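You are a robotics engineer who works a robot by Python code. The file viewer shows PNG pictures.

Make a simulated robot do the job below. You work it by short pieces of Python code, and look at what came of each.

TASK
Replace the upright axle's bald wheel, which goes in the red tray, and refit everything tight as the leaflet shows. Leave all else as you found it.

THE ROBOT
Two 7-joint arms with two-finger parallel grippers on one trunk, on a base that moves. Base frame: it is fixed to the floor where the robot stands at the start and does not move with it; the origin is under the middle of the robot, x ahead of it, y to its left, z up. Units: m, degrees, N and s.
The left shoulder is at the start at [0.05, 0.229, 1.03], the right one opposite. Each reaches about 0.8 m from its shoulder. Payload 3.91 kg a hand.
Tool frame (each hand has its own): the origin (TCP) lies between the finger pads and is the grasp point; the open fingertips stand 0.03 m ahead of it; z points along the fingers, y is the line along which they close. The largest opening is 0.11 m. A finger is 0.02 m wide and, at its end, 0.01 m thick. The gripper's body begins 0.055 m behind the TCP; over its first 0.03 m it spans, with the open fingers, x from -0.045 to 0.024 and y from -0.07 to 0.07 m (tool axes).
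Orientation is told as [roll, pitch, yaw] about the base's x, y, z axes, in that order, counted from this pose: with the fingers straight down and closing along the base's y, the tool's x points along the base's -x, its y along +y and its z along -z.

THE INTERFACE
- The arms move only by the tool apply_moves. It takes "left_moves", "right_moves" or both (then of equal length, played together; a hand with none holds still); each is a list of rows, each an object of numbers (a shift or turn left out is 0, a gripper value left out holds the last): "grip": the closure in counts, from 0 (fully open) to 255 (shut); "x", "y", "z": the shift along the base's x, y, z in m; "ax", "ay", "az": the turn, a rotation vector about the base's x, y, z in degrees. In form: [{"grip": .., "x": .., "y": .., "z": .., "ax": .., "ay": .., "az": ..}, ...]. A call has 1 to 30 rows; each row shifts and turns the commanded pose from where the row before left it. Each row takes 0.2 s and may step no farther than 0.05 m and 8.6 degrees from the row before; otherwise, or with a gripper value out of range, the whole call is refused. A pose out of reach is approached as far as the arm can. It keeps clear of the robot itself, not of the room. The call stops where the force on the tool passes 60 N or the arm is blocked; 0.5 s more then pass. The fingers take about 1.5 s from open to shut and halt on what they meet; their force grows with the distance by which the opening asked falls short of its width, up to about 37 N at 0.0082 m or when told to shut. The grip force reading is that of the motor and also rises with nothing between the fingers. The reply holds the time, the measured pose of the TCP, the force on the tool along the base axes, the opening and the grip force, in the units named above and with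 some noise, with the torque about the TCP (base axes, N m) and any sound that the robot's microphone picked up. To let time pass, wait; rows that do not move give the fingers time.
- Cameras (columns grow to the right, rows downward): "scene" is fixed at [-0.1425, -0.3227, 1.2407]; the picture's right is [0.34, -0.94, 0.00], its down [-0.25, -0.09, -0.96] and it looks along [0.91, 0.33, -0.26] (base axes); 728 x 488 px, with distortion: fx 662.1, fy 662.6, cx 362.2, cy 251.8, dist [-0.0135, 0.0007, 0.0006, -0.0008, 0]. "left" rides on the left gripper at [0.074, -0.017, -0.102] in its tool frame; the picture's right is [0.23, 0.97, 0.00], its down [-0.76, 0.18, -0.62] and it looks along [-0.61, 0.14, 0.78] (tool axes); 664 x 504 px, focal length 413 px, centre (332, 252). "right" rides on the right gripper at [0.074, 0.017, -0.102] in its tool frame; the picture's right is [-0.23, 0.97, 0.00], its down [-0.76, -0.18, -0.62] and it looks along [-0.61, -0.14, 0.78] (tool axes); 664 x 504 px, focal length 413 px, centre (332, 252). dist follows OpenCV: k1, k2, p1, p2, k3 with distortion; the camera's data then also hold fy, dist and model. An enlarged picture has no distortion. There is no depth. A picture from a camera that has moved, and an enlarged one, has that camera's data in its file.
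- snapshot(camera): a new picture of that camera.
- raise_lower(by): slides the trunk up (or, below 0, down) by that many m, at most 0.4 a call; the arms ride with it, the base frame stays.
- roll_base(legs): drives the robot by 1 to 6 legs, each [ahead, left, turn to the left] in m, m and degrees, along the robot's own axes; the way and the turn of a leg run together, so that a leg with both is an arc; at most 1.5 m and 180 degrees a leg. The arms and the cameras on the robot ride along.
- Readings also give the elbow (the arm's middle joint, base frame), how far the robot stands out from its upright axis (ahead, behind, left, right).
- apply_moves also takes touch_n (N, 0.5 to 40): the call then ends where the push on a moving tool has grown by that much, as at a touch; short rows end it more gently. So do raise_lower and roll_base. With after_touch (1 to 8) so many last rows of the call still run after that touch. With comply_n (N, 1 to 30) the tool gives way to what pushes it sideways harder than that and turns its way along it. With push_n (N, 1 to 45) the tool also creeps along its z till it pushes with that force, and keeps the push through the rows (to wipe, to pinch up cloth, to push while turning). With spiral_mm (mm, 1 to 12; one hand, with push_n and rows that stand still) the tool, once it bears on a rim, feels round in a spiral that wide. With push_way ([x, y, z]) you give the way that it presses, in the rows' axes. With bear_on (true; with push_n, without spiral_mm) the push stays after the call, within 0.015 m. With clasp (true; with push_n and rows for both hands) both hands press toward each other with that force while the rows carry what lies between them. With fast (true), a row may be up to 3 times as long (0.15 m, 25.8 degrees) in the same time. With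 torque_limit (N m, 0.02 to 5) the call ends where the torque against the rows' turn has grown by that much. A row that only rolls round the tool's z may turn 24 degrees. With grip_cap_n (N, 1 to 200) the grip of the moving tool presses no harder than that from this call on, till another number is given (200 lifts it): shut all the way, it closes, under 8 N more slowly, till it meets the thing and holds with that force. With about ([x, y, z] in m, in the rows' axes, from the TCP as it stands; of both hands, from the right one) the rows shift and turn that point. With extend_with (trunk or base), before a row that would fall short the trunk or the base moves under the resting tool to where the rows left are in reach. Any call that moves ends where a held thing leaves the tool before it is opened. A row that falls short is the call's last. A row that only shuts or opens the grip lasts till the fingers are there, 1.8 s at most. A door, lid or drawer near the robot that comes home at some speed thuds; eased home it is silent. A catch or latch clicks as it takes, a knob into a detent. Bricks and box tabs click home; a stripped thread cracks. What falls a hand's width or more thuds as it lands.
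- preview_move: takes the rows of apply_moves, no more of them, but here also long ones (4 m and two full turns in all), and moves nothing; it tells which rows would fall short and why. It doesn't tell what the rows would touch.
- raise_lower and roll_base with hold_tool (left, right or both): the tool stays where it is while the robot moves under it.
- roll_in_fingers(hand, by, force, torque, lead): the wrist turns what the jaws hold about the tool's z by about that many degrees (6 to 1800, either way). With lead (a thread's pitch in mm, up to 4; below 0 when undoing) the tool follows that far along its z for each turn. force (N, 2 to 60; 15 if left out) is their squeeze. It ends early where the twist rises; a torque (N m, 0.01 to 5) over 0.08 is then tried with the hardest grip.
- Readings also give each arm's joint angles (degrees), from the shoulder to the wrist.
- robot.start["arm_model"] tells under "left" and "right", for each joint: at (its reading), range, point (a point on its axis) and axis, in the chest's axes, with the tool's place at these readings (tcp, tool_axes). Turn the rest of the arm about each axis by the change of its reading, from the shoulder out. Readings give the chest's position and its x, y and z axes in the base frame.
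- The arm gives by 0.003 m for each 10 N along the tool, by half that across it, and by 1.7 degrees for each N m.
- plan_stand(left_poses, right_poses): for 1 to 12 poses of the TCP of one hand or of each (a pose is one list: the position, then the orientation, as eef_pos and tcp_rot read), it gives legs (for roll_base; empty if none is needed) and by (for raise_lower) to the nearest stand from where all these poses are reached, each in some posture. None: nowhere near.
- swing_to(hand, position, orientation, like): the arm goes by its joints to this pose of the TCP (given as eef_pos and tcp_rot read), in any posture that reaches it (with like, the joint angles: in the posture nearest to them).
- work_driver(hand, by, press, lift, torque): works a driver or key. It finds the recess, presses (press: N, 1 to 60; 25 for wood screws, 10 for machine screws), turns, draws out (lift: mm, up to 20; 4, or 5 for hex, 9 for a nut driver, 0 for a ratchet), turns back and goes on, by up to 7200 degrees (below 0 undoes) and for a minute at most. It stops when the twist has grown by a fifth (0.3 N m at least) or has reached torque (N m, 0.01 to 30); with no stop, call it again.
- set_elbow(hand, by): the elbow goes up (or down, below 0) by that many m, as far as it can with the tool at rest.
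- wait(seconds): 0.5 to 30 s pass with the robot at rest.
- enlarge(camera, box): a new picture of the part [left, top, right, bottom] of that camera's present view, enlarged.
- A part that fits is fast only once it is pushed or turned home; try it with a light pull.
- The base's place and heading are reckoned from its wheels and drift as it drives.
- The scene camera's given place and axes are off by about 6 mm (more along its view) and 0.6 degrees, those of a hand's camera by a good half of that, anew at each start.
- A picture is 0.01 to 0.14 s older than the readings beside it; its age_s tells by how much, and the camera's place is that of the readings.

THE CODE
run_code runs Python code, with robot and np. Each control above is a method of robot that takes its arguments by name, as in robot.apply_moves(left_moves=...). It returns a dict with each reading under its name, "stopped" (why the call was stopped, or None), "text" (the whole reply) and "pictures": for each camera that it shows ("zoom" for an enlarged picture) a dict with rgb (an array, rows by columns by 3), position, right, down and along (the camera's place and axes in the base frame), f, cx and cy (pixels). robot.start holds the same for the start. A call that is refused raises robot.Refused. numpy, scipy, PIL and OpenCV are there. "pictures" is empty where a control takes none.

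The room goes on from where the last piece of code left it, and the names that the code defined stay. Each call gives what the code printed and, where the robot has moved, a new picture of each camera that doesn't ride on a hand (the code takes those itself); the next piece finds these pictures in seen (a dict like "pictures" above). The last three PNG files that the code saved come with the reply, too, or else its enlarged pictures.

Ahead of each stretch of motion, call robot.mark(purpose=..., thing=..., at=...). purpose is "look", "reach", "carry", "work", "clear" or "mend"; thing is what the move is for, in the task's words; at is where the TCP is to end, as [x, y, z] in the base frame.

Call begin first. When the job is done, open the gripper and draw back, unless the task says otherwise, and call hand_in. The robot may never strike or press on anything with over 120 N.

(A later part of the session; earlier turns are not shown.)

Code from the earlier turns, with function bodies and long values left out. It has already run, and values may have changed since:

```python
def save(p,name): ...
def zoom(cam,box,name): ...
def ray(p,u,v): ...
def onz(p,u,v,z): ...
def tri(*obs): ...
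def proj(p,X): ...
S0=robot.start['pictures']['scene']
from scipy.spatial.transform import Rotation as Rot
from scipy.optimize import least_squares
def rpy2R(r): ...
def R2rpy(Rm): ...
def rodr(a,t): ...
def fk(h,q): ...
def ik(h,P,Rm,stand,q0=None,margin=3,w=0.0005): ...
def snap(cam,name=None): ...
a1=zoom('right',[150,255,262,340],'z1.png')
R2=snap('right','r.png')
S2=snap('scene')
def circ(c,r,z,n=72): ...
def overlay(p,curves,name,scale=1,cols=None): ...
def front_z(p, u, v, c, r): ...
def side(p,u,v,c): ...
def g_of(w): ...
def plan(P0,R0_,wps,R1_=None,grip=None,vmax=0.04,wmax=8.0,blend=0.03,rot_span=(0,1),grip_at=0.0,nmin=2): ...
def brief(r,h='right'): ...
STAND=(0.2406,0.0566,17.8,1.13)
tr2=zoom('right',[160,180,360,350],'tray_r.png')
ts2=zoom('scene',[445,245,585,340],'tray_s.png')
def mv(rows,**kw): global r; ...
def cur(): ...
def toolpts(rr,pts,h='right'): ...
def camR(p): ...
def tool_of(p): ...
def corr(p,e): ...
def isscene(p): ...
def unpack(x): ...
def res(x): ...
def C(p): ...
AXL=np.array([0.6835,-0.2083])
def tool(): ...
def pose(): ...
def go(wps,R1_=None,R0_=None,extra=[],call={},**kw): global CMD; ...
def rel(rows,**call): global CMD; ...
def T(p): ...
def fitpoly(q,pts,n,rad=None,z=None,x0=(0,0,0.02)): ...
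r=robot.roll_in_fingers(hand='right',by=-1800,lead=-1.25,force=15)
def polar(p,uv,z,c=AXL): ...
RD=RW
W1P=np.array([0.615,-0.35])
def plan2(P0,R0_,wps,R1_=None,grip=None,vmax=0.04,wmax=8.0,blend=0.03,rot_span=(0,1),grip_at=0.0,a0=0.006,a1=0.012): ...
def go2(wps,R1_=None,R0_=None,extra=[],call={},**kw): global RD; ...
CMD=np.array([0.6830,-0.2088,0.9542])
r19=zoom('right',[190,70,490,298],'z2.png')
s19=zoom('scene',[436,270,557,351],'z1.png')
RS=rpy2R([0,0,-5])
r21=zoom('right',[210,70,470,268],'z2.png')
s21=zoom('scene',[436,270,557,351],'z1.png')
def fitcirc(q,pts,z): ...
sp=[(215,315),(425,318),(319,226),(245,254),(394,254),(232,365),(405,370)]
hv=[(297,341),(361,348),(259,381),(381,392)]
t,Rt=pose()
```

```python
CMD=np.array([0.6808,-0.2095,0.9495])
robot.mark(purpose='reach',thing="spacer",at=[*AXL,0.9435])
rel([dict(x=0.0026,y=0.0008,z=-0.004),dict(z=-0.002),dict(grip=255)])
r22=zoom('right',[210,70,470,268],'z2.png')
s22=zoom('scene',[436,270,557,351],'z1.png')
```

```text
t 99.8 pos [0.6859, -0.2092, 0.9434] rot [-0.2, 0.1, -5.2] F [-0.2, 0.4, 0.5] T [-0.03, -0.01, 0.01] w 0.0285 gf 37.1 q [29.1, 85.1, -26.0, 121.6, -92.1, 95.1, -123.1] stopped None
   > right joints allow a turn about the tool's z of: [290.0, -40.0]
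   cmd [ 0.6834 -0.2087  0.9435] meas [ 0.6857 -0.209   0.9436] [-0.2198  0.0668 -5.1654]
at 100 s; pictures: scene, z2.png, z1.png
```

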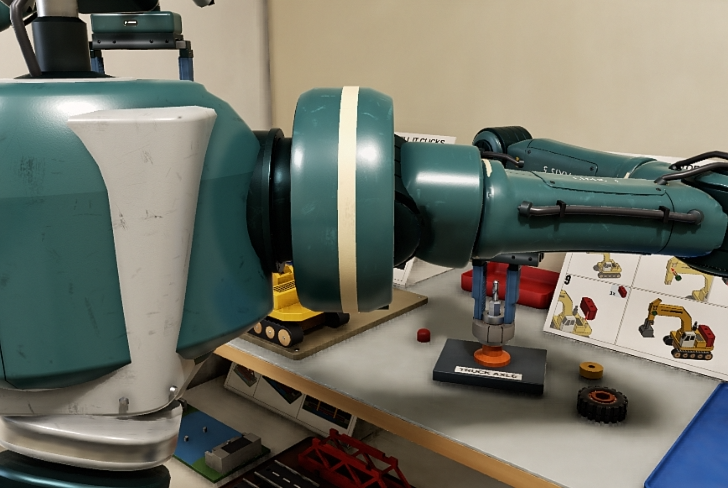

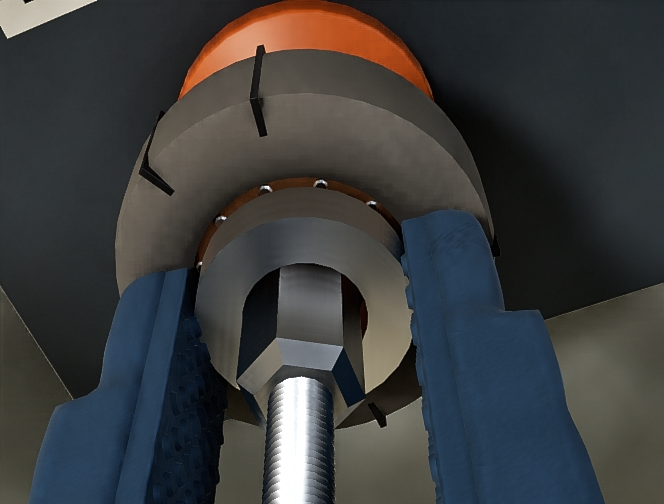

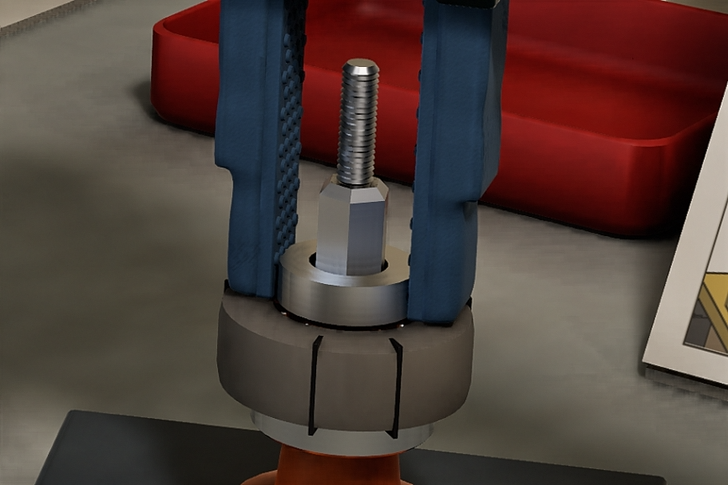

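```python
CMD=np.array([0.6858,-0.2088,0.9434])
SPP=np.array([0.675,-0.085])
robot.mark(purpose='carry',thing="spacer",at=[*SPP,0.8705])
go2([[*CMD[:2],1.04],[*SPP,1.02],[*SPP,0.875]],blend=[0.03,0.06])
rel([dict(z=-0.0012)]*10,touch_n=2.5)
r23=zoom('right',[210,70,470,268],'z2.png')
s23=zoom('scene',[436,270,557,351],'z1.png')
print(r['right_elbow'])
```

```text
t 102.8 pos [0.6749, -0.0863, 0.8721] rot [-0.1, 0.1, -5.2] F [-0.3, -0.3, 0.1] T [0.0, -0.02, -0.02] w 0.0285 gf 37.0 q [59.5, 64.8, -68.2, 122.3, -103.9, 91.6, -102.0] stopped None
   > right joints allow a turn about the tool's z of: [280.0, -70.0]
   cmd [ 0.675 -0.085  0.875] meas [ 0.6749 -0.0863  0.8726] [-0.0725  0.0171 -5.2008]
t 104.3 pos [0.6759, -0.0838, 0.8713] rot [-0.2, 0.1, -5.2] F [-0.2, 0.3, 0.2] T [0.0, 0.0, 0.02] w 0.0285 gf 36.8 q [59.2, 64.6, -68.4, 122.2, -104.3, 91.4, -101.9] stopped stopped in row 5 (right hand): the force on the tool changed by as much as was asked; the commanded pose now lies on the row's line, as far along as the tool got
   > right joints allow a turn about the tool's z of: [280.0, -70.0]
   > stopped in row 5 (right hand): the force on the tool changed by as much as was asked; the commanded pose now lies on the row's line, as far along as the tool got
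   cmd [ 0.675 -0.085  0.863] meas [ 0.6757 -0.084   0.8705] [-0.1663  0.0415 -5.1835]
[0.5677, -0.364, 1.0558]
at 104 s; pictures: scene, z2.png, z1.png
```

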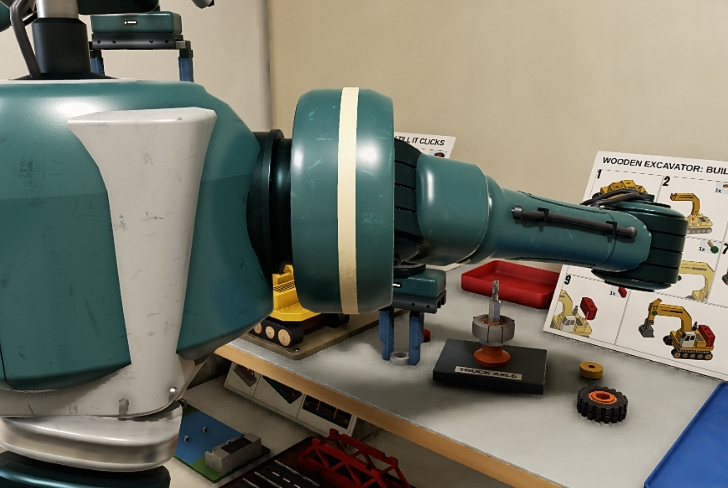

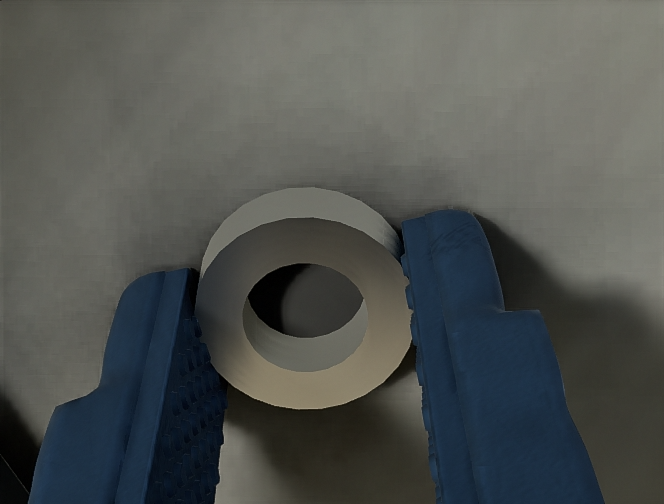

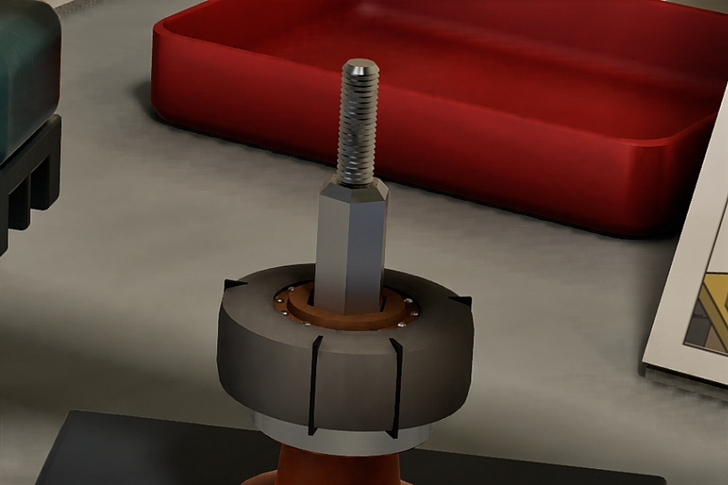

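View /workdir/runs/start0/tray_r.png

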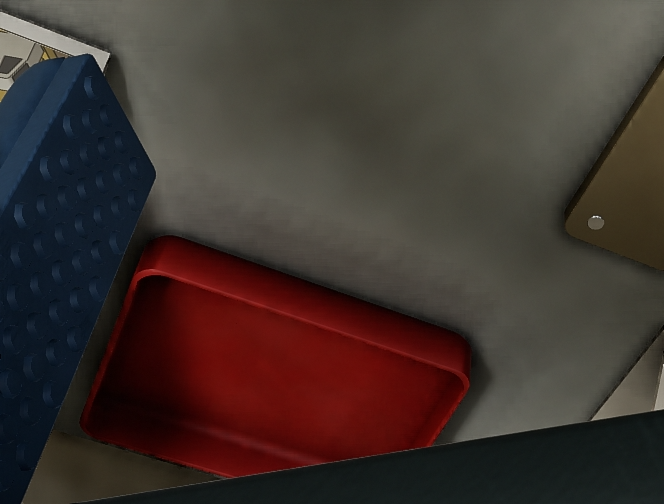

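View /workdir/runs/start0/tray_s.png

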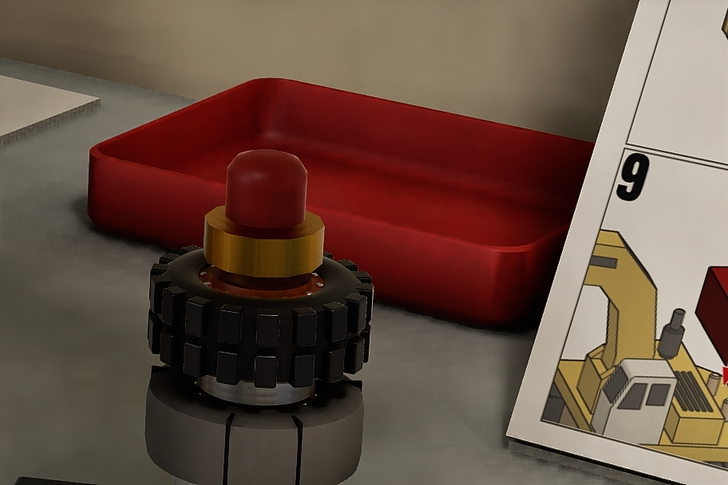

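```python
ZT=0.839
print('bottom r',[onz(C(tr2),u,v,ZT) for u,v in [(165,236),(468,335)]])
print('bottom s',[onz(C(ts2),u,v,ZT) for u,v in [(92,225),(510,322)]])
print(tri((C(tr2),466,378),(C(ts2),93,152)),tri((C(tr2),141,271),(C(ts2),520,250)))
for zr in (0.867,0.870):
    print('rim r',[onz(C(tr2),u,v,zr) for u,v in [(141,271),(466,378),(83,432)]])
    print('rim s',[onz(C(ts2),u,v,zr) for u,v in [(520,250),(93,152),(262,78)]])
LA=onz(C(S2),543,331,ZT+0.003);LB=onz(C(S2),727,379,ZT+0.003);print('leaf bottom',LA,LB)
e=(LB-LA)/np.linalg.norm(LB-LA)
o,d=ray(C(S2),598,151);LT=o+d*((LA-o)@e)/(d@e);print('leaf top',LT)
print('twin leaflet corner',onz(C(S0),396,283,ZT+0.003),onz(C(R2),374,290,ZT+0.003),onz(C(S2),462,263,ZT+0.002))
LA2=onz(C(R2),374,290,ZT+0.003);o,d=ray(C(S2),456,137);print(o+d*((LA2-o)@e)/(d@e))
print('table back edge',onz(C(ts2),0,58,ZT),onz(C(ts2),190,98,ZT))
```

```text
bottom r [array([ 0.9426, -0.252 ,  0.839 ]), array([ 0.9976, -0.1042,  0.839 ])]
bottom s [array([ 1.0029, -0.1033,  0.839 ]), array([ 0.9506, -0.254 ,  0.839 ])]
(array([ 0.9989, -0.1036,  0.8679]), [0.0002, 0.0002]) (array([ 0.9399, -0.2559,  0.868 ]), [0.0002, 0.0002])
rim r [array([ 0.9407, -0.2561,  0.867 ]), array([ 1.    , -0.1038,  0.867 ]), array([ 1.0553, -0.2999,  0.867 ])]
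rim s [array([ 0.9431, -0.2559,  0.867 ]), array([ 1.0015, -0.1029,  0.867 ]), array([ 1.1141, -0.1456,  0.867 ])]
rim r [array([ 0.9379, -0.255 ,  0.87  ]), array([ 0.9968, -0.1038,  0.87  ]), array([ 1.0518, -0.2985,  0.87  ])]
rim s [array([ 0.9344, -0.2564,  0.87  ]), array([ 0.9923, -0.1047,  0.87  ]), array([ 1.104, -0.147,  0.87 ])]
leaf bottom [ 0.8401 -0.2624  0.842 ] [ 0.7525 -0.5039  0.842 ]
leaf top [ 0.9933 -0.318   1.1015]
twin leaflet corner [0.9887 0.0188 0.842 ] [ 0.9804 -0.0021  0.842 ] [ 1.1601 -0.0715  0.841 ]
[ 1.1302 -0.0564  1.1017]
table back edge [ 1.2032 -0.0234  0.839 ] [ 1.1712 -0.1092  0.839 ]
at 104 s; pictures: none, as the robot has not moved
```

```python
q=r['right_joint angles']
PIT=-27
for yaw in (-10,-30,-45,-60):
    RB=rpy2R([0,PIT,yaw]);off=RB@[0.001,0,0.0245]
    for z in (0.9005,0.95,1.0):
        o=ik('right',np.array([*AXL,z])-off,RB,STAND,q);print(yaw,z,np.round(o[0]),round(o[1],4),o[3][3])
RT=rpy2R([0,PIT,-15]);TW=np.array([1.018,-0.186,0.854])
for dz in (0,0.06,0.1):
    o=ik('right',TW+[0,0,dz]-RT@[0.001,0,0.0245],RT,STAND,q);print('tray',np.round(o[0]),round(o[1],4),o[3][3],o[3][5])
RB=rpy2R([0,PIT,-45]);PB=np.array([*AXL,0.9008])-RB@[0.001,0,0.0245]
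rows=plan2(CMD,RD,[[*CMD[:2],1.0],[*PB[:2],1.035],PB],RB,blend=[0.055,0.035],rot_span=(0.15,0.8),a0=0.014)
print(len(rows),robot.preview_move(right_moves=rows)['text'])
PT=TW-RT@[0.001,0,0.0245]
rv=np.degrees(Rot.from_matrix(RT@RB.T).as_rotvec())
print(robot.preview_move(right_moves=rows+[dict(z=0.11),dict(x=PT[0]-PB[0],y=PT[1]-PB[1],z=PT[2]+0.08-PB[2]-0.11,ax=rv[0],ay=rv[1],az=rv[2]),dict(z=-0.085)])['text'])
```

```text
-10 0.9005 [  74.   97.  -85.  141. -123.   75. -102.] 0.0024 [ 0.4377 -0.4464  1.1366]
-10 0.95 [  87.   97.  -84.  141. -112.   84. -107.] 0.0037 [ 0.4349 -0.4472  1.1331]
-10 1.0 [  72.   97.  -57.  141. -103.   89. -109.] 0.0 [ 0.4355 -0.4466  1.1472]
-30 0.9005 [  59.   89.  -68.  140. -124.   90.  -79.] 0.0 [ 0.4775 -0.4329  1.123 ]
-30 0.95 [  65.   89.  -62.  141. -115.   96.  -83.] 0.0 [ 0.4759 -0.4337  1.1292]
-30 1.0 [  72.   87.  -56.  139. -106.  104.  -86.] 0.0 [ 0.4833 -0.4305  1.1312]
-45 0.9005 [  59.   82.  -67.  137. -122.  100.  -65.] 0.0 [ 0.5045 -0.4192  1.1059]
-45 0.95 [  66.   82.  -62.  138. -114.  107.  -67.] 0.0 [ 0.5062 -0.4189  1.1144]
-45 1.0 [  87.   82.  -72.  136. -105.  112.  -69.] 0.0 [ 0.5118 -0.4162  1.133 ]
-60 0.9005 [  60.   77.  -66.  133. -119.  108.  -51.] 0.0 [ 0.5261 -0.4049  1.0925]
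-60 0.95 [  79.   78.  -76.  133. -110.  112.  -52.] 0.0 [ 0.5294 -0.4052  1.1194]
-60 1.0 [ 116.   77. -104.  132.  -99.  112.  -52.] 0.0 [ 0.5277 -0.4042  1.1648]
tray [  74.   42.  -74.   48. -120.   65. -138.] 0.0 [ 0.6414 -0.2586  1.0691] [ 0.9248 -0.161   1.0456]
tray [  79.   44.  -72.   51. -120.   73. -139.] 0.0 [ 0.6429 -0.2646  1.0915] [ 0.9248 -0.161   1.1056]
tray [  84.   44.  -72.   51. -119.   77. -140.] 0.0 [ 0.6448 -0.2645  1.1097] [ 0.9248 -0.161   1.1456]
12 every row is in reach
every row is in reach
at 104 s; pictures: scene
```

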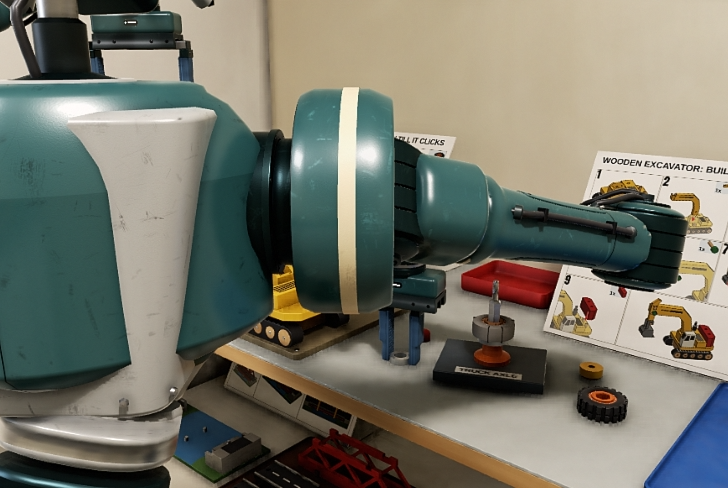

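```python
SP_AT=CMD.copy()
robot.mark(purpose='clear',thing="spacer",at=[*SPP,0.8705])
rel([dict(grip=g_of(0.046))])
r24=zoom('right',[210,70,470,268],'z0.png')
RB=rpy2R([0,PIT,-40]);PB=np.array([*AXL,0.9008])-RB@[0.001,0,0.0245];print(PB)
robot.mark(purpose='reach',thing="bald wheel",at=list(PB))
go2([[*CMD[:2],1.02],[*PB[:2],1.02]],RB,R0_=rpy2R([-0.1,0.05,-5.1]),blend=0.055,rot_span=(0.25,1),grip=g_of(0.074),grip_at=0.2,a0=0.014)
print(r['right_elbow'])
if r['right_elbow'][2]<1.22:
    r=robot.set_elbow(hand='right',by=round(1.30-r['right_elbow'][2],2));brief(r);print(r['right_elbow'])
print(pose()[0])
R25=snap('right','r.png')
```

```text
t 104.9 pos [0.6759, -0.0839, 0.8712] rot [-0.2, 0.1, -5.2] F [-0.2, -0.3, 0.1] T [-0.02, -0.01, 0.0] w 0.0466 gf 0.2 q [59.2, 64.6, -68.4, 122.2, -104.3, 91.4, -101.9] stopped None
   > right joints allow a turn about the tool's z of: [280.0, -70.0]
   cmd [ 0.6757 -0.084   0.8705] meas [ 0.6757 -0.0841  0.8704] [-0.1688  0.0468 -5.1897]
[ 0.6757 -0.2017  0.9231]
t 107.4 pos [0.6745, -0.2025, 1.0201] rot [0.1, -26.7, -39.9] F [-0.8, 0.4, -0.2] T [0.01, -0.02, -0.01] w 0.0745 gf 0.0 q [81.3, 83.8, -66.1, 137.8, -105.5, 109.7, -74.5] stopped None
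   > right joints allow a turn about the tool's z of: [240.0, -90.0]
   cmd [ 0.6757 -0.2017  1.02  ] meas [ 0.6742 -0.2032  1.0208] [  0.0933 -26.729  -39.8562]
[0.5032, -0.4218, 1.1291]
t 109.6 pos [0.6746, -0.2023, 1.0199] rot [0.3, -26.9, -40.0] F [0.0, 0.6, -0.5] T [0.01, -0.03, -0.02] w 0.0745 gf 0.0 q [153.6, 81.2, -141.8, 137.9, -101.8, 100.5, -72.1] stopped None
   > right hand out of reach, approached as far as the arm can: row 1
[0.4912, -0.423, 1.174]
[ 0.6744 -0.203   1.0206]
at 110 s; pictures: scene, z0.png, r.png
```

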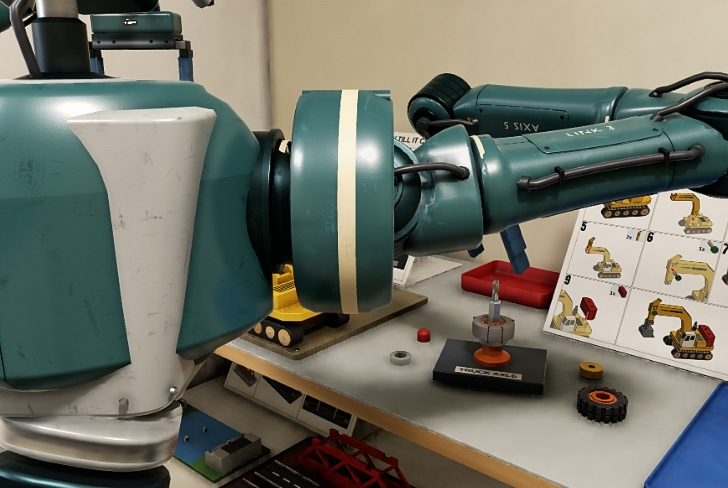

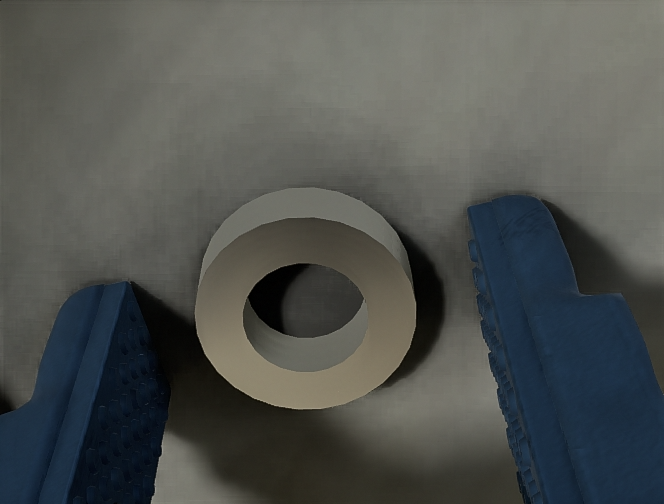

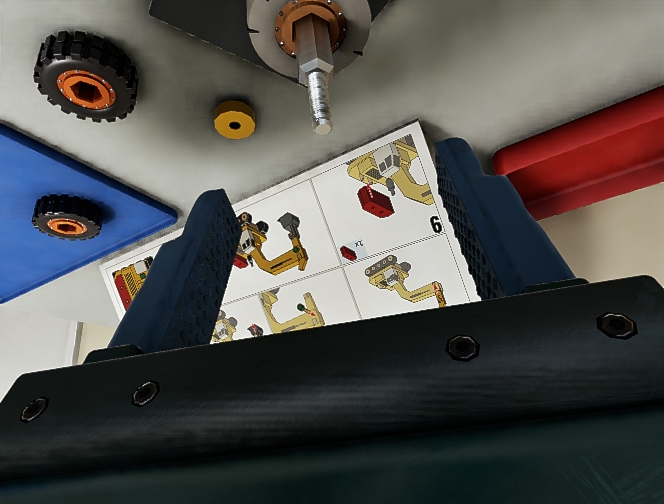

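```python
sp25=zoom('right',[10,175,122,260],'z0.png')
print(onz(C(R25),323,128,0.967),onz(C(R25),66,227,0.864))
robot.mark(purpose='reach',thing="bald wheel",at=list(PB))
go2([PB],extra=[dict()],a0=0.012,a1=0.008)
r26=zoom('right',[170,30,510,288],'z2.png')
s26=zoom('scene',[436,270,557,351],'z1.png')
print(r['right_elbow'])
```

```text
[ 0.6834 -0.2108  0.967 ] [ 0.6329 -0.5319  0.864 ]
t 111.1 pos [0.6762, -0.203, 0.9245] rot [0.2, -26.9, -40.0] F [1.0, -0.1, -0.1] T [0.01, 0.01, -0.02] w 0.0745 gf 0.1 q [119.6, 83.9, -129.6, 138.5, -120.5, 91.4, -66.5] stopped None
   > right joints allow a turn about the tool's z of: [240.0, -100.0]
   cmd [ 0.6757 -0.2017  0.9231] meas [ 0.6756 -0.2036  0.9247] [  0.2098 -26.8863 -40.0158]
[0.4987, -0.4243, 1.1409]
at 111 s; pictures: scene, z0.png, z2.png, z1.png
```

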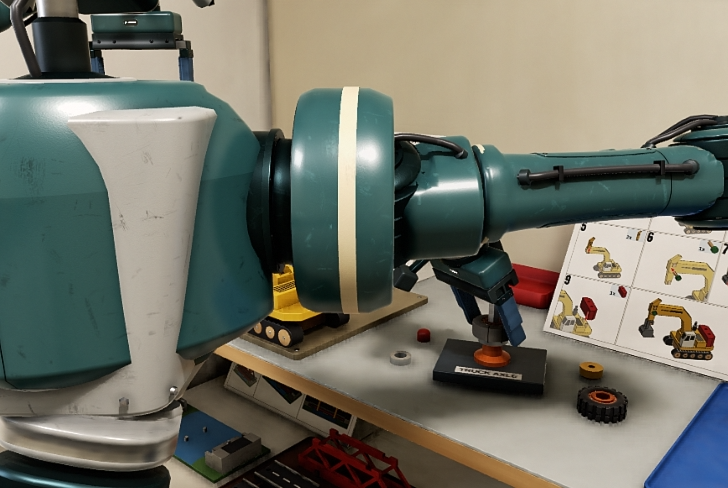

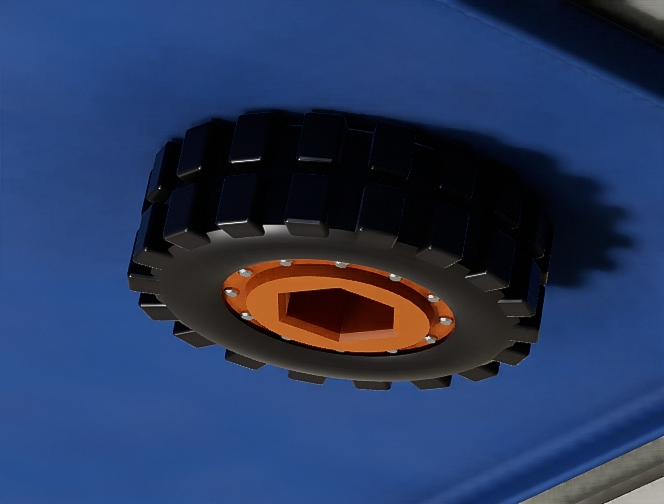

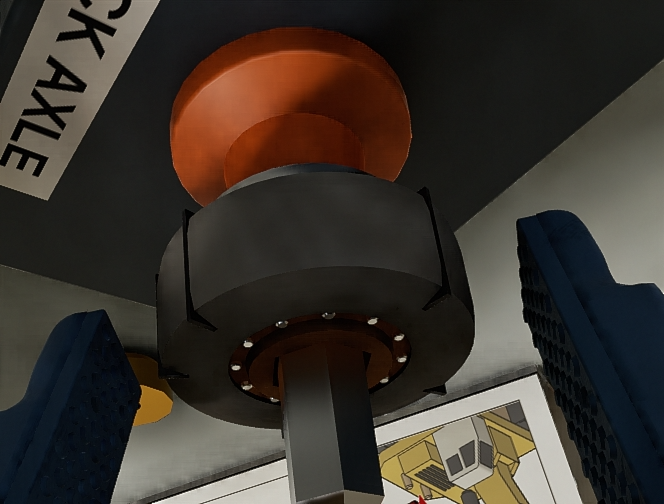

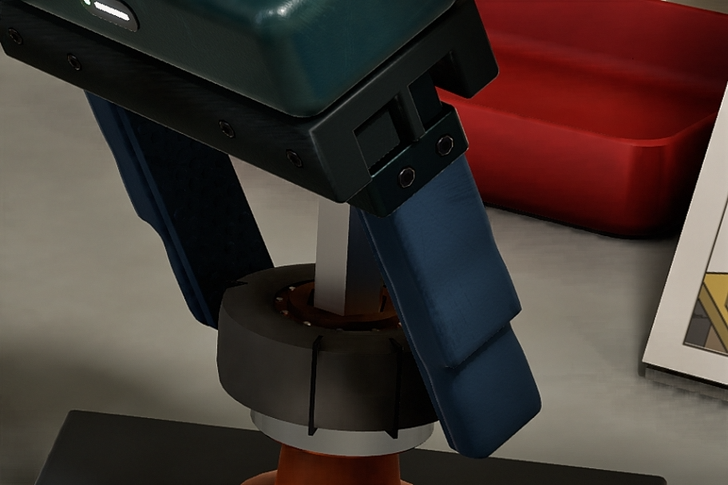

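```python
bl=[(235,367),(247,343),(282,323),(329,314),(373,320),(399,338),(403,359),(384,381),(245,388)]
f_=fitpoly(C(r26),bl,12,z=0.9108,x0=(*AXL,0.0145));print(f_)
t,Rt=tool_of(r26);d=np.array([f_[0][0],f_[0][1],0.9008])-(t+Rt@[0.001,0,0.0245]);print(d)
assert np.abs(d).max()<0.004
rel([dict(x=float(d[0]),y=float(d[1]),z=float(d[2])*0.8,grip=255),dict(grip=255),dict(),dict()])
r27=zoom('right',[170,30,510,288],'z2.png')
s27=zoom('scene',[436,270,557,351],'z1.png')
```

```text
(array([ 0.6832, -0.2105,  0.015 ]), np.float64(2.5990211041026585), np.float64(0.7498268633723111))
[ 0.0002  0.0001 -0.0018]
t 112.2 pos [0.6762, -0.203, 0.923] rot [0.5, -26.9, -40.2] F [3.5, 0.0, 0.2] T [0.04, 0.01, -0.01] w 0.0544 gf 37.0 q [119.5, 84.1, -129.7, 138.8, -121.0, 91.3, -66.2] stopped None
   > right joints allow a turn about the tool's z of: [240.0, -100.0]
   cmd [ 0.6759 -0.2016  0.9217] meas [ 0.676  -0.203   0.9232] [  0.4625 -26.9739 -40.157 ]
at 112 s; pictures: scene, z2.png, z1.png
```

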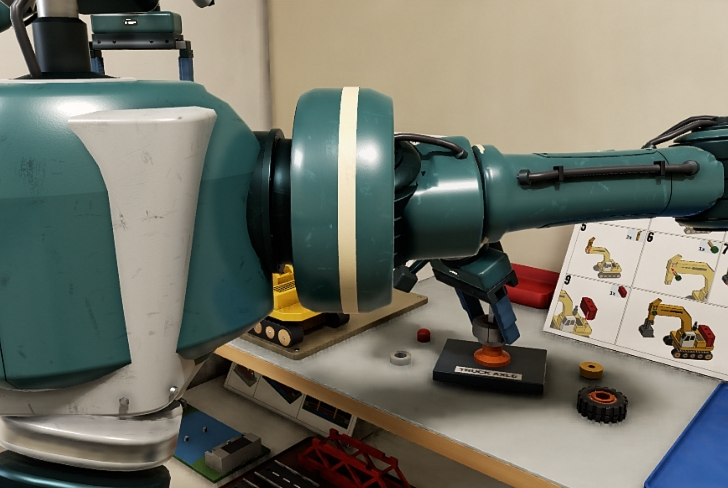

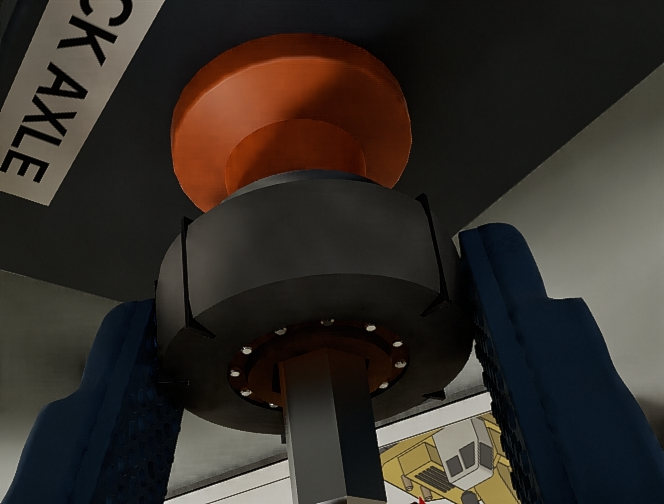

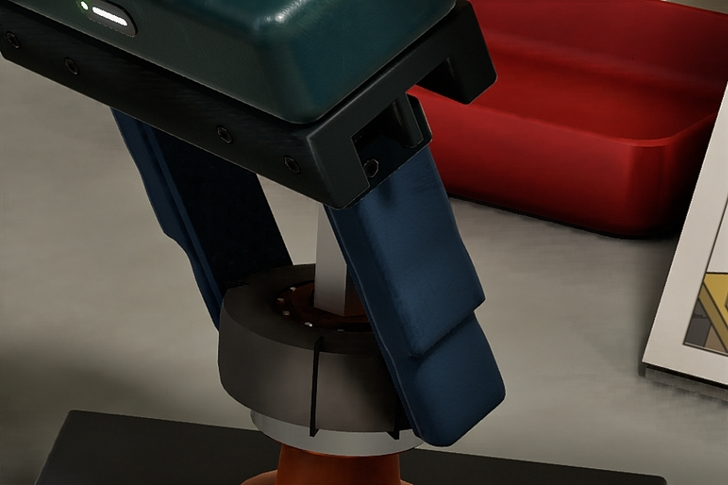

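```python
CMD=np.array([0.676,-0.203,0.9230])
RT=rpy2R([0,PIT,-15]);PT=np.array([1.018,-0.186,0.853])-RT@[0.001,0,0.0245];print(PT)
robot.mark(purpose='carry',thing="bald wheel",at=list(PT))
rel([dict(x=0.0004,y=0.0002,z=0.004)]+[dict(z=0.005)]*9,touch_n=10)
assert not r['stopped']
go2([[*CMD[:2],1.045],[0.90,-0.188,0.995]],RT,blend=0.028,rot_span=(0.2,1),a0=0.01)
print(r['right_elbow'])
R28=snap('right','r.png')
s28=zoom('scene',[436,270,557,351],'z1.png')
```

```text
[ 1.0081 -0.1834  0.8753]
t 114.8 pos [0.6751, -0.2025, 0.9709] rot [0.4, -27.1, -40.1] F [0.0, -0.1, 0.0] T [0.01, 0.02, -0.02] w 0.0544 gf 36.6 q [124.5, 84.5, -122.8, 139.3, -112.2, 98.1, -69.9] stopped None
   > right joints allow a turn about the tool's z of: [240.0, -100.0]
   cmd [ 0.6764 -0.2028  0.972 ] meas [ 0.6754 -0.202   0.9712] [  0.3928 -27.0823 -40.0722]
t 117.4 pos [0.8997, -0.188, 0.9944] rot [0.1, -27.4, -15.1] F [0.2, 0.4, -0.2] T [0.02, -0.01, 0.02] w 0.0544 gf 36.6 q [111.9, 62.8, -113.7, 90.6, -104.4, 72.3, -117.0] stopped None
   > right joints allow a turn about the tool's z of: [290.0, -50.0]
   cmd [ 0.9   -0.188  0.995] meas [ 0.8998 -0.1876  0.994 ] [  0.1343 -27.3781 -15.087 ]
[0.5832, -0.358, 1.1798]
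at 117 s; pictures: scene, r.png, z1.png
```

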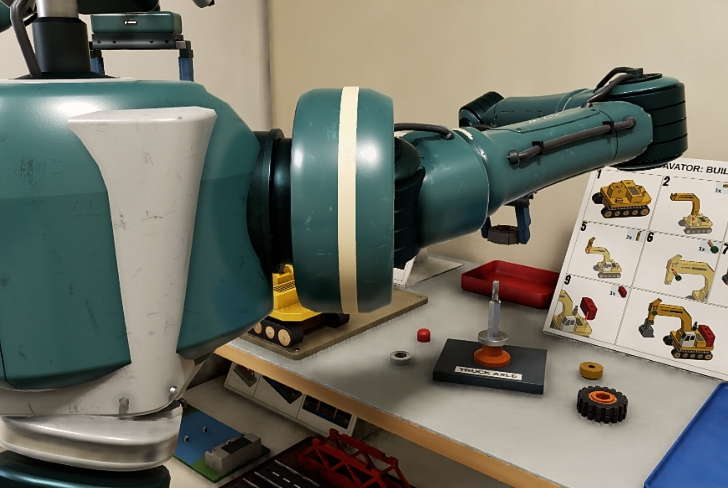

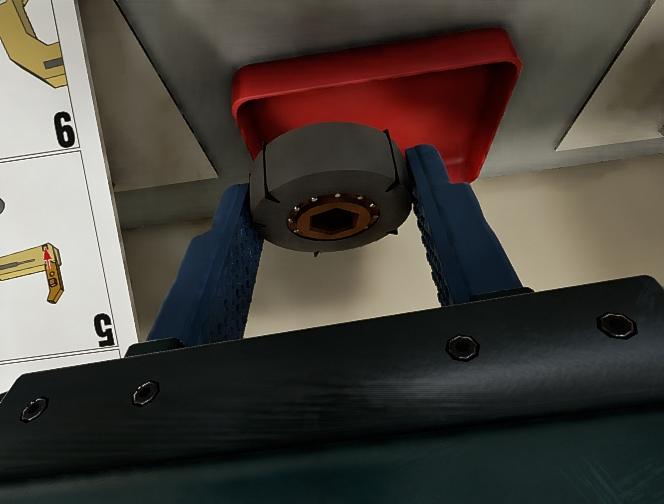

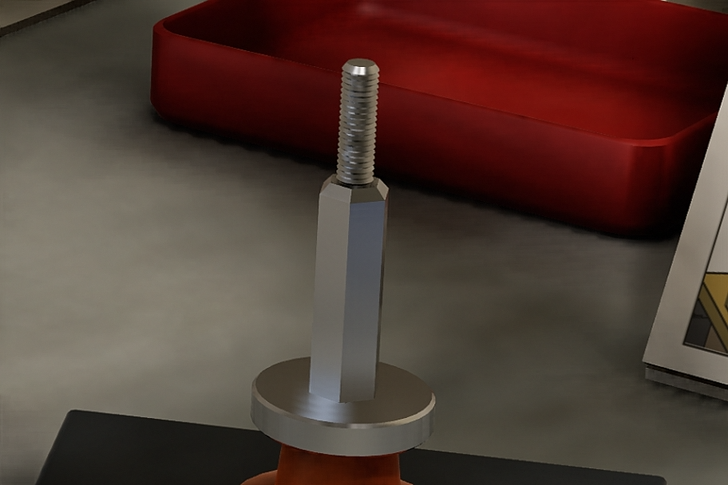

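```python
print([onz(C(R28),u,v,0.868) for u,v in [(234,104),(520,62),(474,180)]],'flange',front_z(C(s28),340,423,AXL,0.019))
robot.mark(purpose='carry',thing="bald wheel",at=list(PT))
go2([[*PT[:2],0.96],[*PT[:2],0.882]],blend=0.045,a0=0.012,a1=0.008)
print(r['right_elbow'])
rel([dict(z=-0.0015)]*10,touch_n=2.5)
R29=snap('right','r.png')
s29=zoom('scene',[445,230,585,325],'z1.png')
```

```text
[array([ 0.9404, -0.2554,  0.868 ]), array([ 1.0016, -0.1034,  0.868 ]), array([ 1.1113, -0.1464,  0.868 ])] flange [ 0.6646 -0.2106  0.8907]
t 119.5 pos [1.0078, -0.1819, 0.883] rot [0.2, -27.2, -15.0] F [0.2, -0.1, 0.9] T [-0.03, -0.02, -0.01] w 0.0544 gf 36.8 q [91.4, 42.0, -112.4, 49.7, -95.3, 54.2, -132.7] stopped None
   > right joints allow a turn about the tool's z of: [300.0, -40.0]
   cmd [ 1.0081 -0.1834  0.882 ] meas [ 1.0083 -0.1819  0.8832] [  0.0953 -27.2185 -15.0058]
[0.6509, -0.2559, 1.1273]
t 121.4 pos [1.0078, -0.1816, 0.8749] rot [0.2, -27.2, -15.1] F [-0.3, -0.3, 0.8] T [-0.01, 0.03, 0.04] w 0.0544 gf 37.5 q [90.5, 41.9, -112.4, 49.4, -95.4, 53.5, -132.4] stopped stopped in row 7 (right hand): the force on the tool changed by as much as was asked; the commanded pose now lies on the row's line, as far along as the tool got
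   > right joints allow a turn about the tool's z of: [300.0, -40.0]
   > stopped in row 7 (right hand): the force on the tool changed by as much as was asked; the commanded pose now lies on the row's line, as far along as the tool got
   cmd [ 1.0081 -0.1834  0.867 ] meas [ 1.0074 -0.1816  0.8757] [  0.1644 -27.2294 -15.1251]
at 121 s; pictures: scene, r.png, z1.png
```

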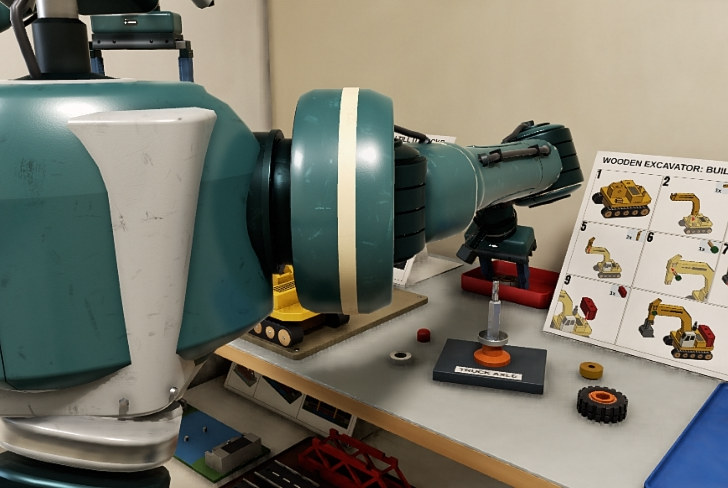

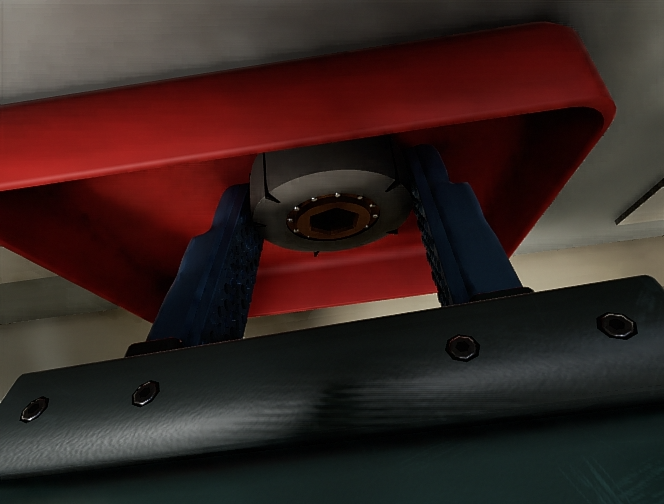

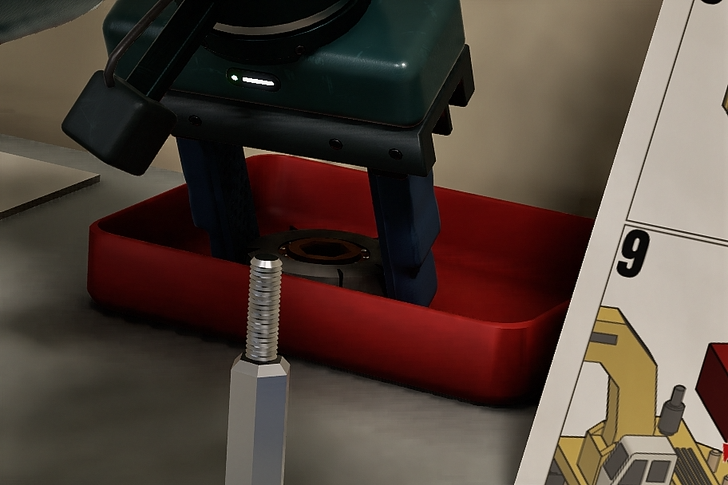

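```python
hp=[(279,293),(338,288),(394,307),(394,332),(339,339),(279,319)]
c_=onz(C(sp25),337,313,0.864);f_=fitpoly(C(sp25),hp,6,z=0.864,x0=(c_[0],c_[1],0.009));print(f_)
print(tri((C(sp25),337,313),(C(a1),319,292)))
SPARE=np.array([0.634,-0.530])
robot.mark(purpose='clear',thing="bald wheel",at=list(PT))
rel([dict(grip=g_of(0.074))])
R30=snap('right','z0.png')
RSP=rpy2R([0,0,-41.7])
robot.mark(purpose='reach',thing="new wheel",at=[*SPARE,0.877])
go2([[CMD[0]-0.01,CMD[1],0.98],[0.79,-0.22,1.05],[*SPARE,1.0],[*SPARE,0.905]],RSP,R0_=rpy2R([0.15,-27.1,-15.1]),blend=[0.06,0.1,0.06],rot_span=(0.15,0.85),a0=0.012,a1=0.008,vmax=0.045,extra=[dict()])
print(r['right_elbow'])
r31=zoom('right',[190,20,490,248],'z2.png')
s31=zoom('scene',[445,230,585,325],'z1.png')
```

```text
(array([ 0.6339, -0.5333,  0.009 ]), np.float64(39.267276644502886), np.float64(1.136121921583012))
(array([ 0.633 , -0.5258,  0.8676]), [0.0003, 0.0003])
t 122.1 pos [1.0078, -0.1817, 0.8748] rot [0.2, -27.2, -15.1] F [0.3, -0.5, 0.0] T [-0.01, -0.04, 0.0] w 0.0744 gf 0.2 q [90.5, 41.9, -112.4, 49.4, -95.5, 53.5, -132.4] stopped None
   > right joints allow a turn about the tool's z of: [300.0, -40.0]
   cmd [ 1.0074 -0.1816  0.8757] meas [ 1.0074 -0.1817  0.8756] [  0.1618 -27.226  -15.1265]
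t 126.8 pos [0.6303, -0.5297, 0.9034] rot [0.0, -0.1, -41.7] F [0.2, 1.1, 0.2] T [0.02, 0.0, 0.02] w 0.0744 gf 0.1 q [99.3, 115.4, -100.3, 86.8, -93.9, 87.9, -148.6] stopped None
   > right joints allow a turn about the tool's z of: [320.0, -20.0]
   cmd [ 0.634 -0.53   0.905] meas [ 0.6305 -0.5299  0.9037] [ -0.0139  -0.1297 -41.6738]
[0.3418, -0.4544, 1.1078]
at 127 s; pictures: scene, z0.png, z2.png, z1.png
```

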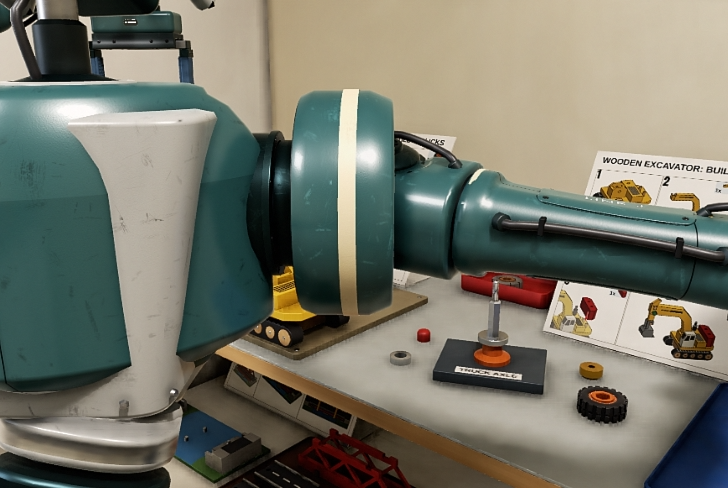

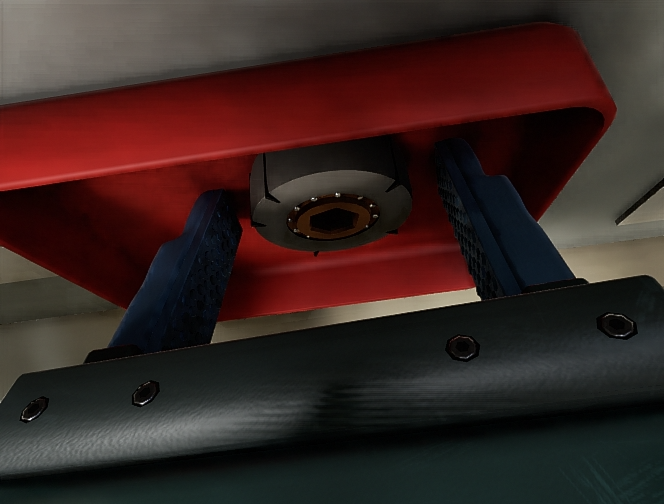

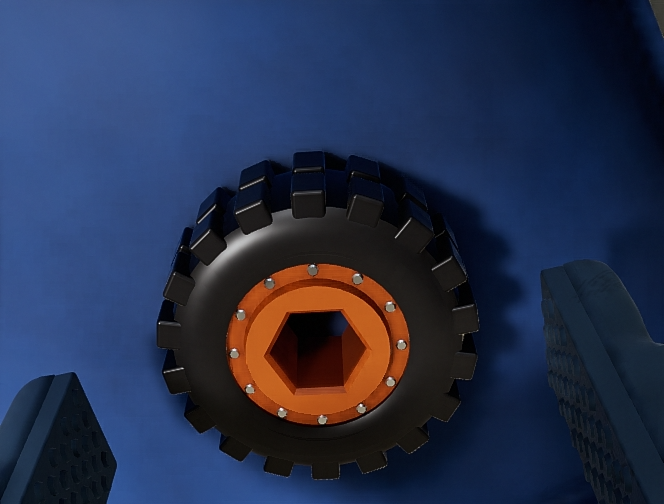

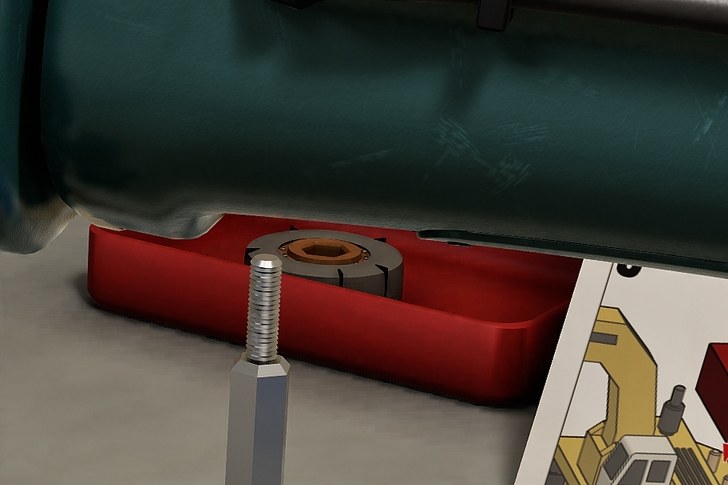

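```python
def settle(s=0.5):
    global r
    r=robot.wait(seconds=s);brief(r);P,Rm=pose();print('   cmd',CMD,'meas',P,R2rpy(Rm))
def blobs(p,pts,rad=8):
    im=np.asarray(p['rgb']).astype(float);out=[]
    grey=im[...,2]/(im[...,0]+8)
    for u,v in pts:
        for it in range(4):
            yy,xx=np.mgrid[int(v)-rad:int(v)+rad+2,int(u)-rad:int(u)+rad+2]
            m=((xx-u)**2+(yy-v)**2<=rad*rad)
            w_=m*np.clip(grey[yy,xx]-0.35,0,0.3)*np.clip(im[yy,xx,2]-25,0,25)
            if w_.sum()>0: u,v=(w_*xx).sum()/w_.sum(),(w_*yy).sum()/w_.sum()
        out.append((u,v))
    return out
b19=blobs(r19,[(308,237),(360,246),(398,277),(410,319),(397,359),(363,387),(319,398),(272,391),(235,366),(217,327),(225,285),(257,251)])
print('upper wheel held',fitpoly(T(r19),b19,12,rad=0.0145,x0=(0,0,0.012)))
b31=blobs(r31,[(312,269),(357,279),(390,307),(402,344),(391,382),(362,409),(323,420),(282,412),(251,389),(235,353),(241,315),(269,283)],7)
print('new',fitpoly(T(r31),b31,12,rad=0.0145,x0=(0,0,0.035)))
settle()
r32=zoom('right',[190,20,490,248],'z2.png')
b32=blobs(r32,b31,8);b32=blobs(r32,b32,7)
f32=fitpoly(T(r32),b32,12,rad=0.0145,x0=(0,0,0.035));print(f32)
print(fitpoly(C(r32),b32,12,rad=0.0145,x0=(*SPARE,0.865)))
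```

```text
upper wheel held (array([-0.0001,  0.0002,  0.0131]), np.float64(10.30323249151169), np.float64(0.44099982755853334))
new (array([-0.0004,  0.0008,  0.0397]), np.float64(9.847957677702182), np.float64(0.21478098607505555))
t 127.3 pos [0.6304, -0.5298, 0.9032] rot [0.0, -0.1, -41.7] F [0.0, -0.2, 0.0] T [0.0, -0.01, -0.01] w 0.0744 gf 0.0 q [99.3, 115.4, -100.3, 86.7, -93.9, 87.9, -148.6] stopped None
   cmd [ 0.634 -0.53   0.905] meas [ 0.6306 -0.53    0.9035] [ -0.0199  -0.1204 -41.6768]
(array([-0.0003,  0.0008,  0.0395]), np.float64(9.810319892344081), np.float64(0.19031271938700361))
(array([ 0.6316, -0.5299,  0.8644]), np.float64(8.537862813970257), np.float64(0.20976861544864536))
at 127 s; pictures: scene, z2.png
```

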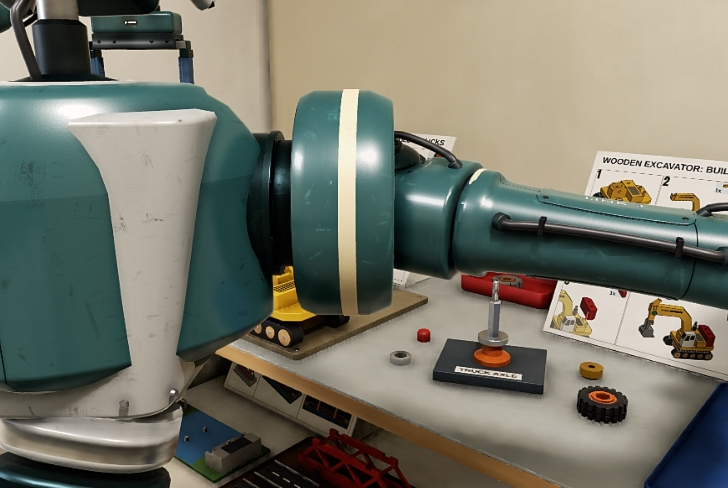

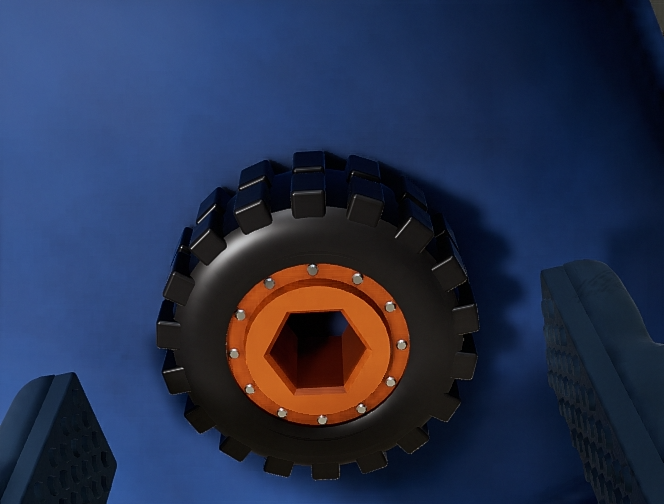

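```python
CMD=pose()[0]
d=RD@(f32[0]-[0,0,0.0128])
robot.mark(purpose='reach',thing="new wheel",at=list(CMD+d))
go2([CMD+d],a0=0.008,a1=0.006)
r33=zoom('right',[190,70,490,298],'z0.png')
def boltfit(p,guess=(0,0,0.013),ang=10.0,rad=12):
    x=np.array(guess,float);a_=ang
    for rr in (rad,8):
        t=np.radians(a_+30*np.arange(12));uv=proj(T(p),np.c_[x[0]+0.0145*np.cos(t),x[1]+0.0145*np.sin(t),np.full(12,x[2])])
        b_=np.array(blobs(p,uv,rr));x,a_,e_=fitpoly(T(p),b_,12,rad=0.0145,x0=x)
    return x,a_,e_
f33=boltfit(r33);print(f33)
if f33[2]<1.2 and np.abs(f33[0][:2]).max()<0.0015:
    rel([dict(grip=255)])
    r34=zoom('right',[190,70,490,298],'z2.png');f34=boltfit(r34,f33[0]);print(f34)
```

```text
t 128.4 pos [0.6343, -0.5292, 0.8773] rot [0.0, 0.0, -41.7] F [-0.1, 0.2, -0.1] T [0.03, 0.0, -0.01] w 0.0744 gf 0.1 q [98.7, 114.5, -104.8, 85.7, -93.1, 82.9, -148.5] stopped None
   > right joints allow a turn about the tool's z of: [320.0, -20.0]
   cmd [ 0.6314 -0.5296  0.8768] meas [ 0.634  -0.5288  0.8773] [  0.0071   0.069  -41.6758]
(array([ 0.0011, -0.0016,  0.0142]), np.float64(9.852416575390958), np.float64(0.27346644062522707))
at 128 s; pictures: scene, z0.png
```

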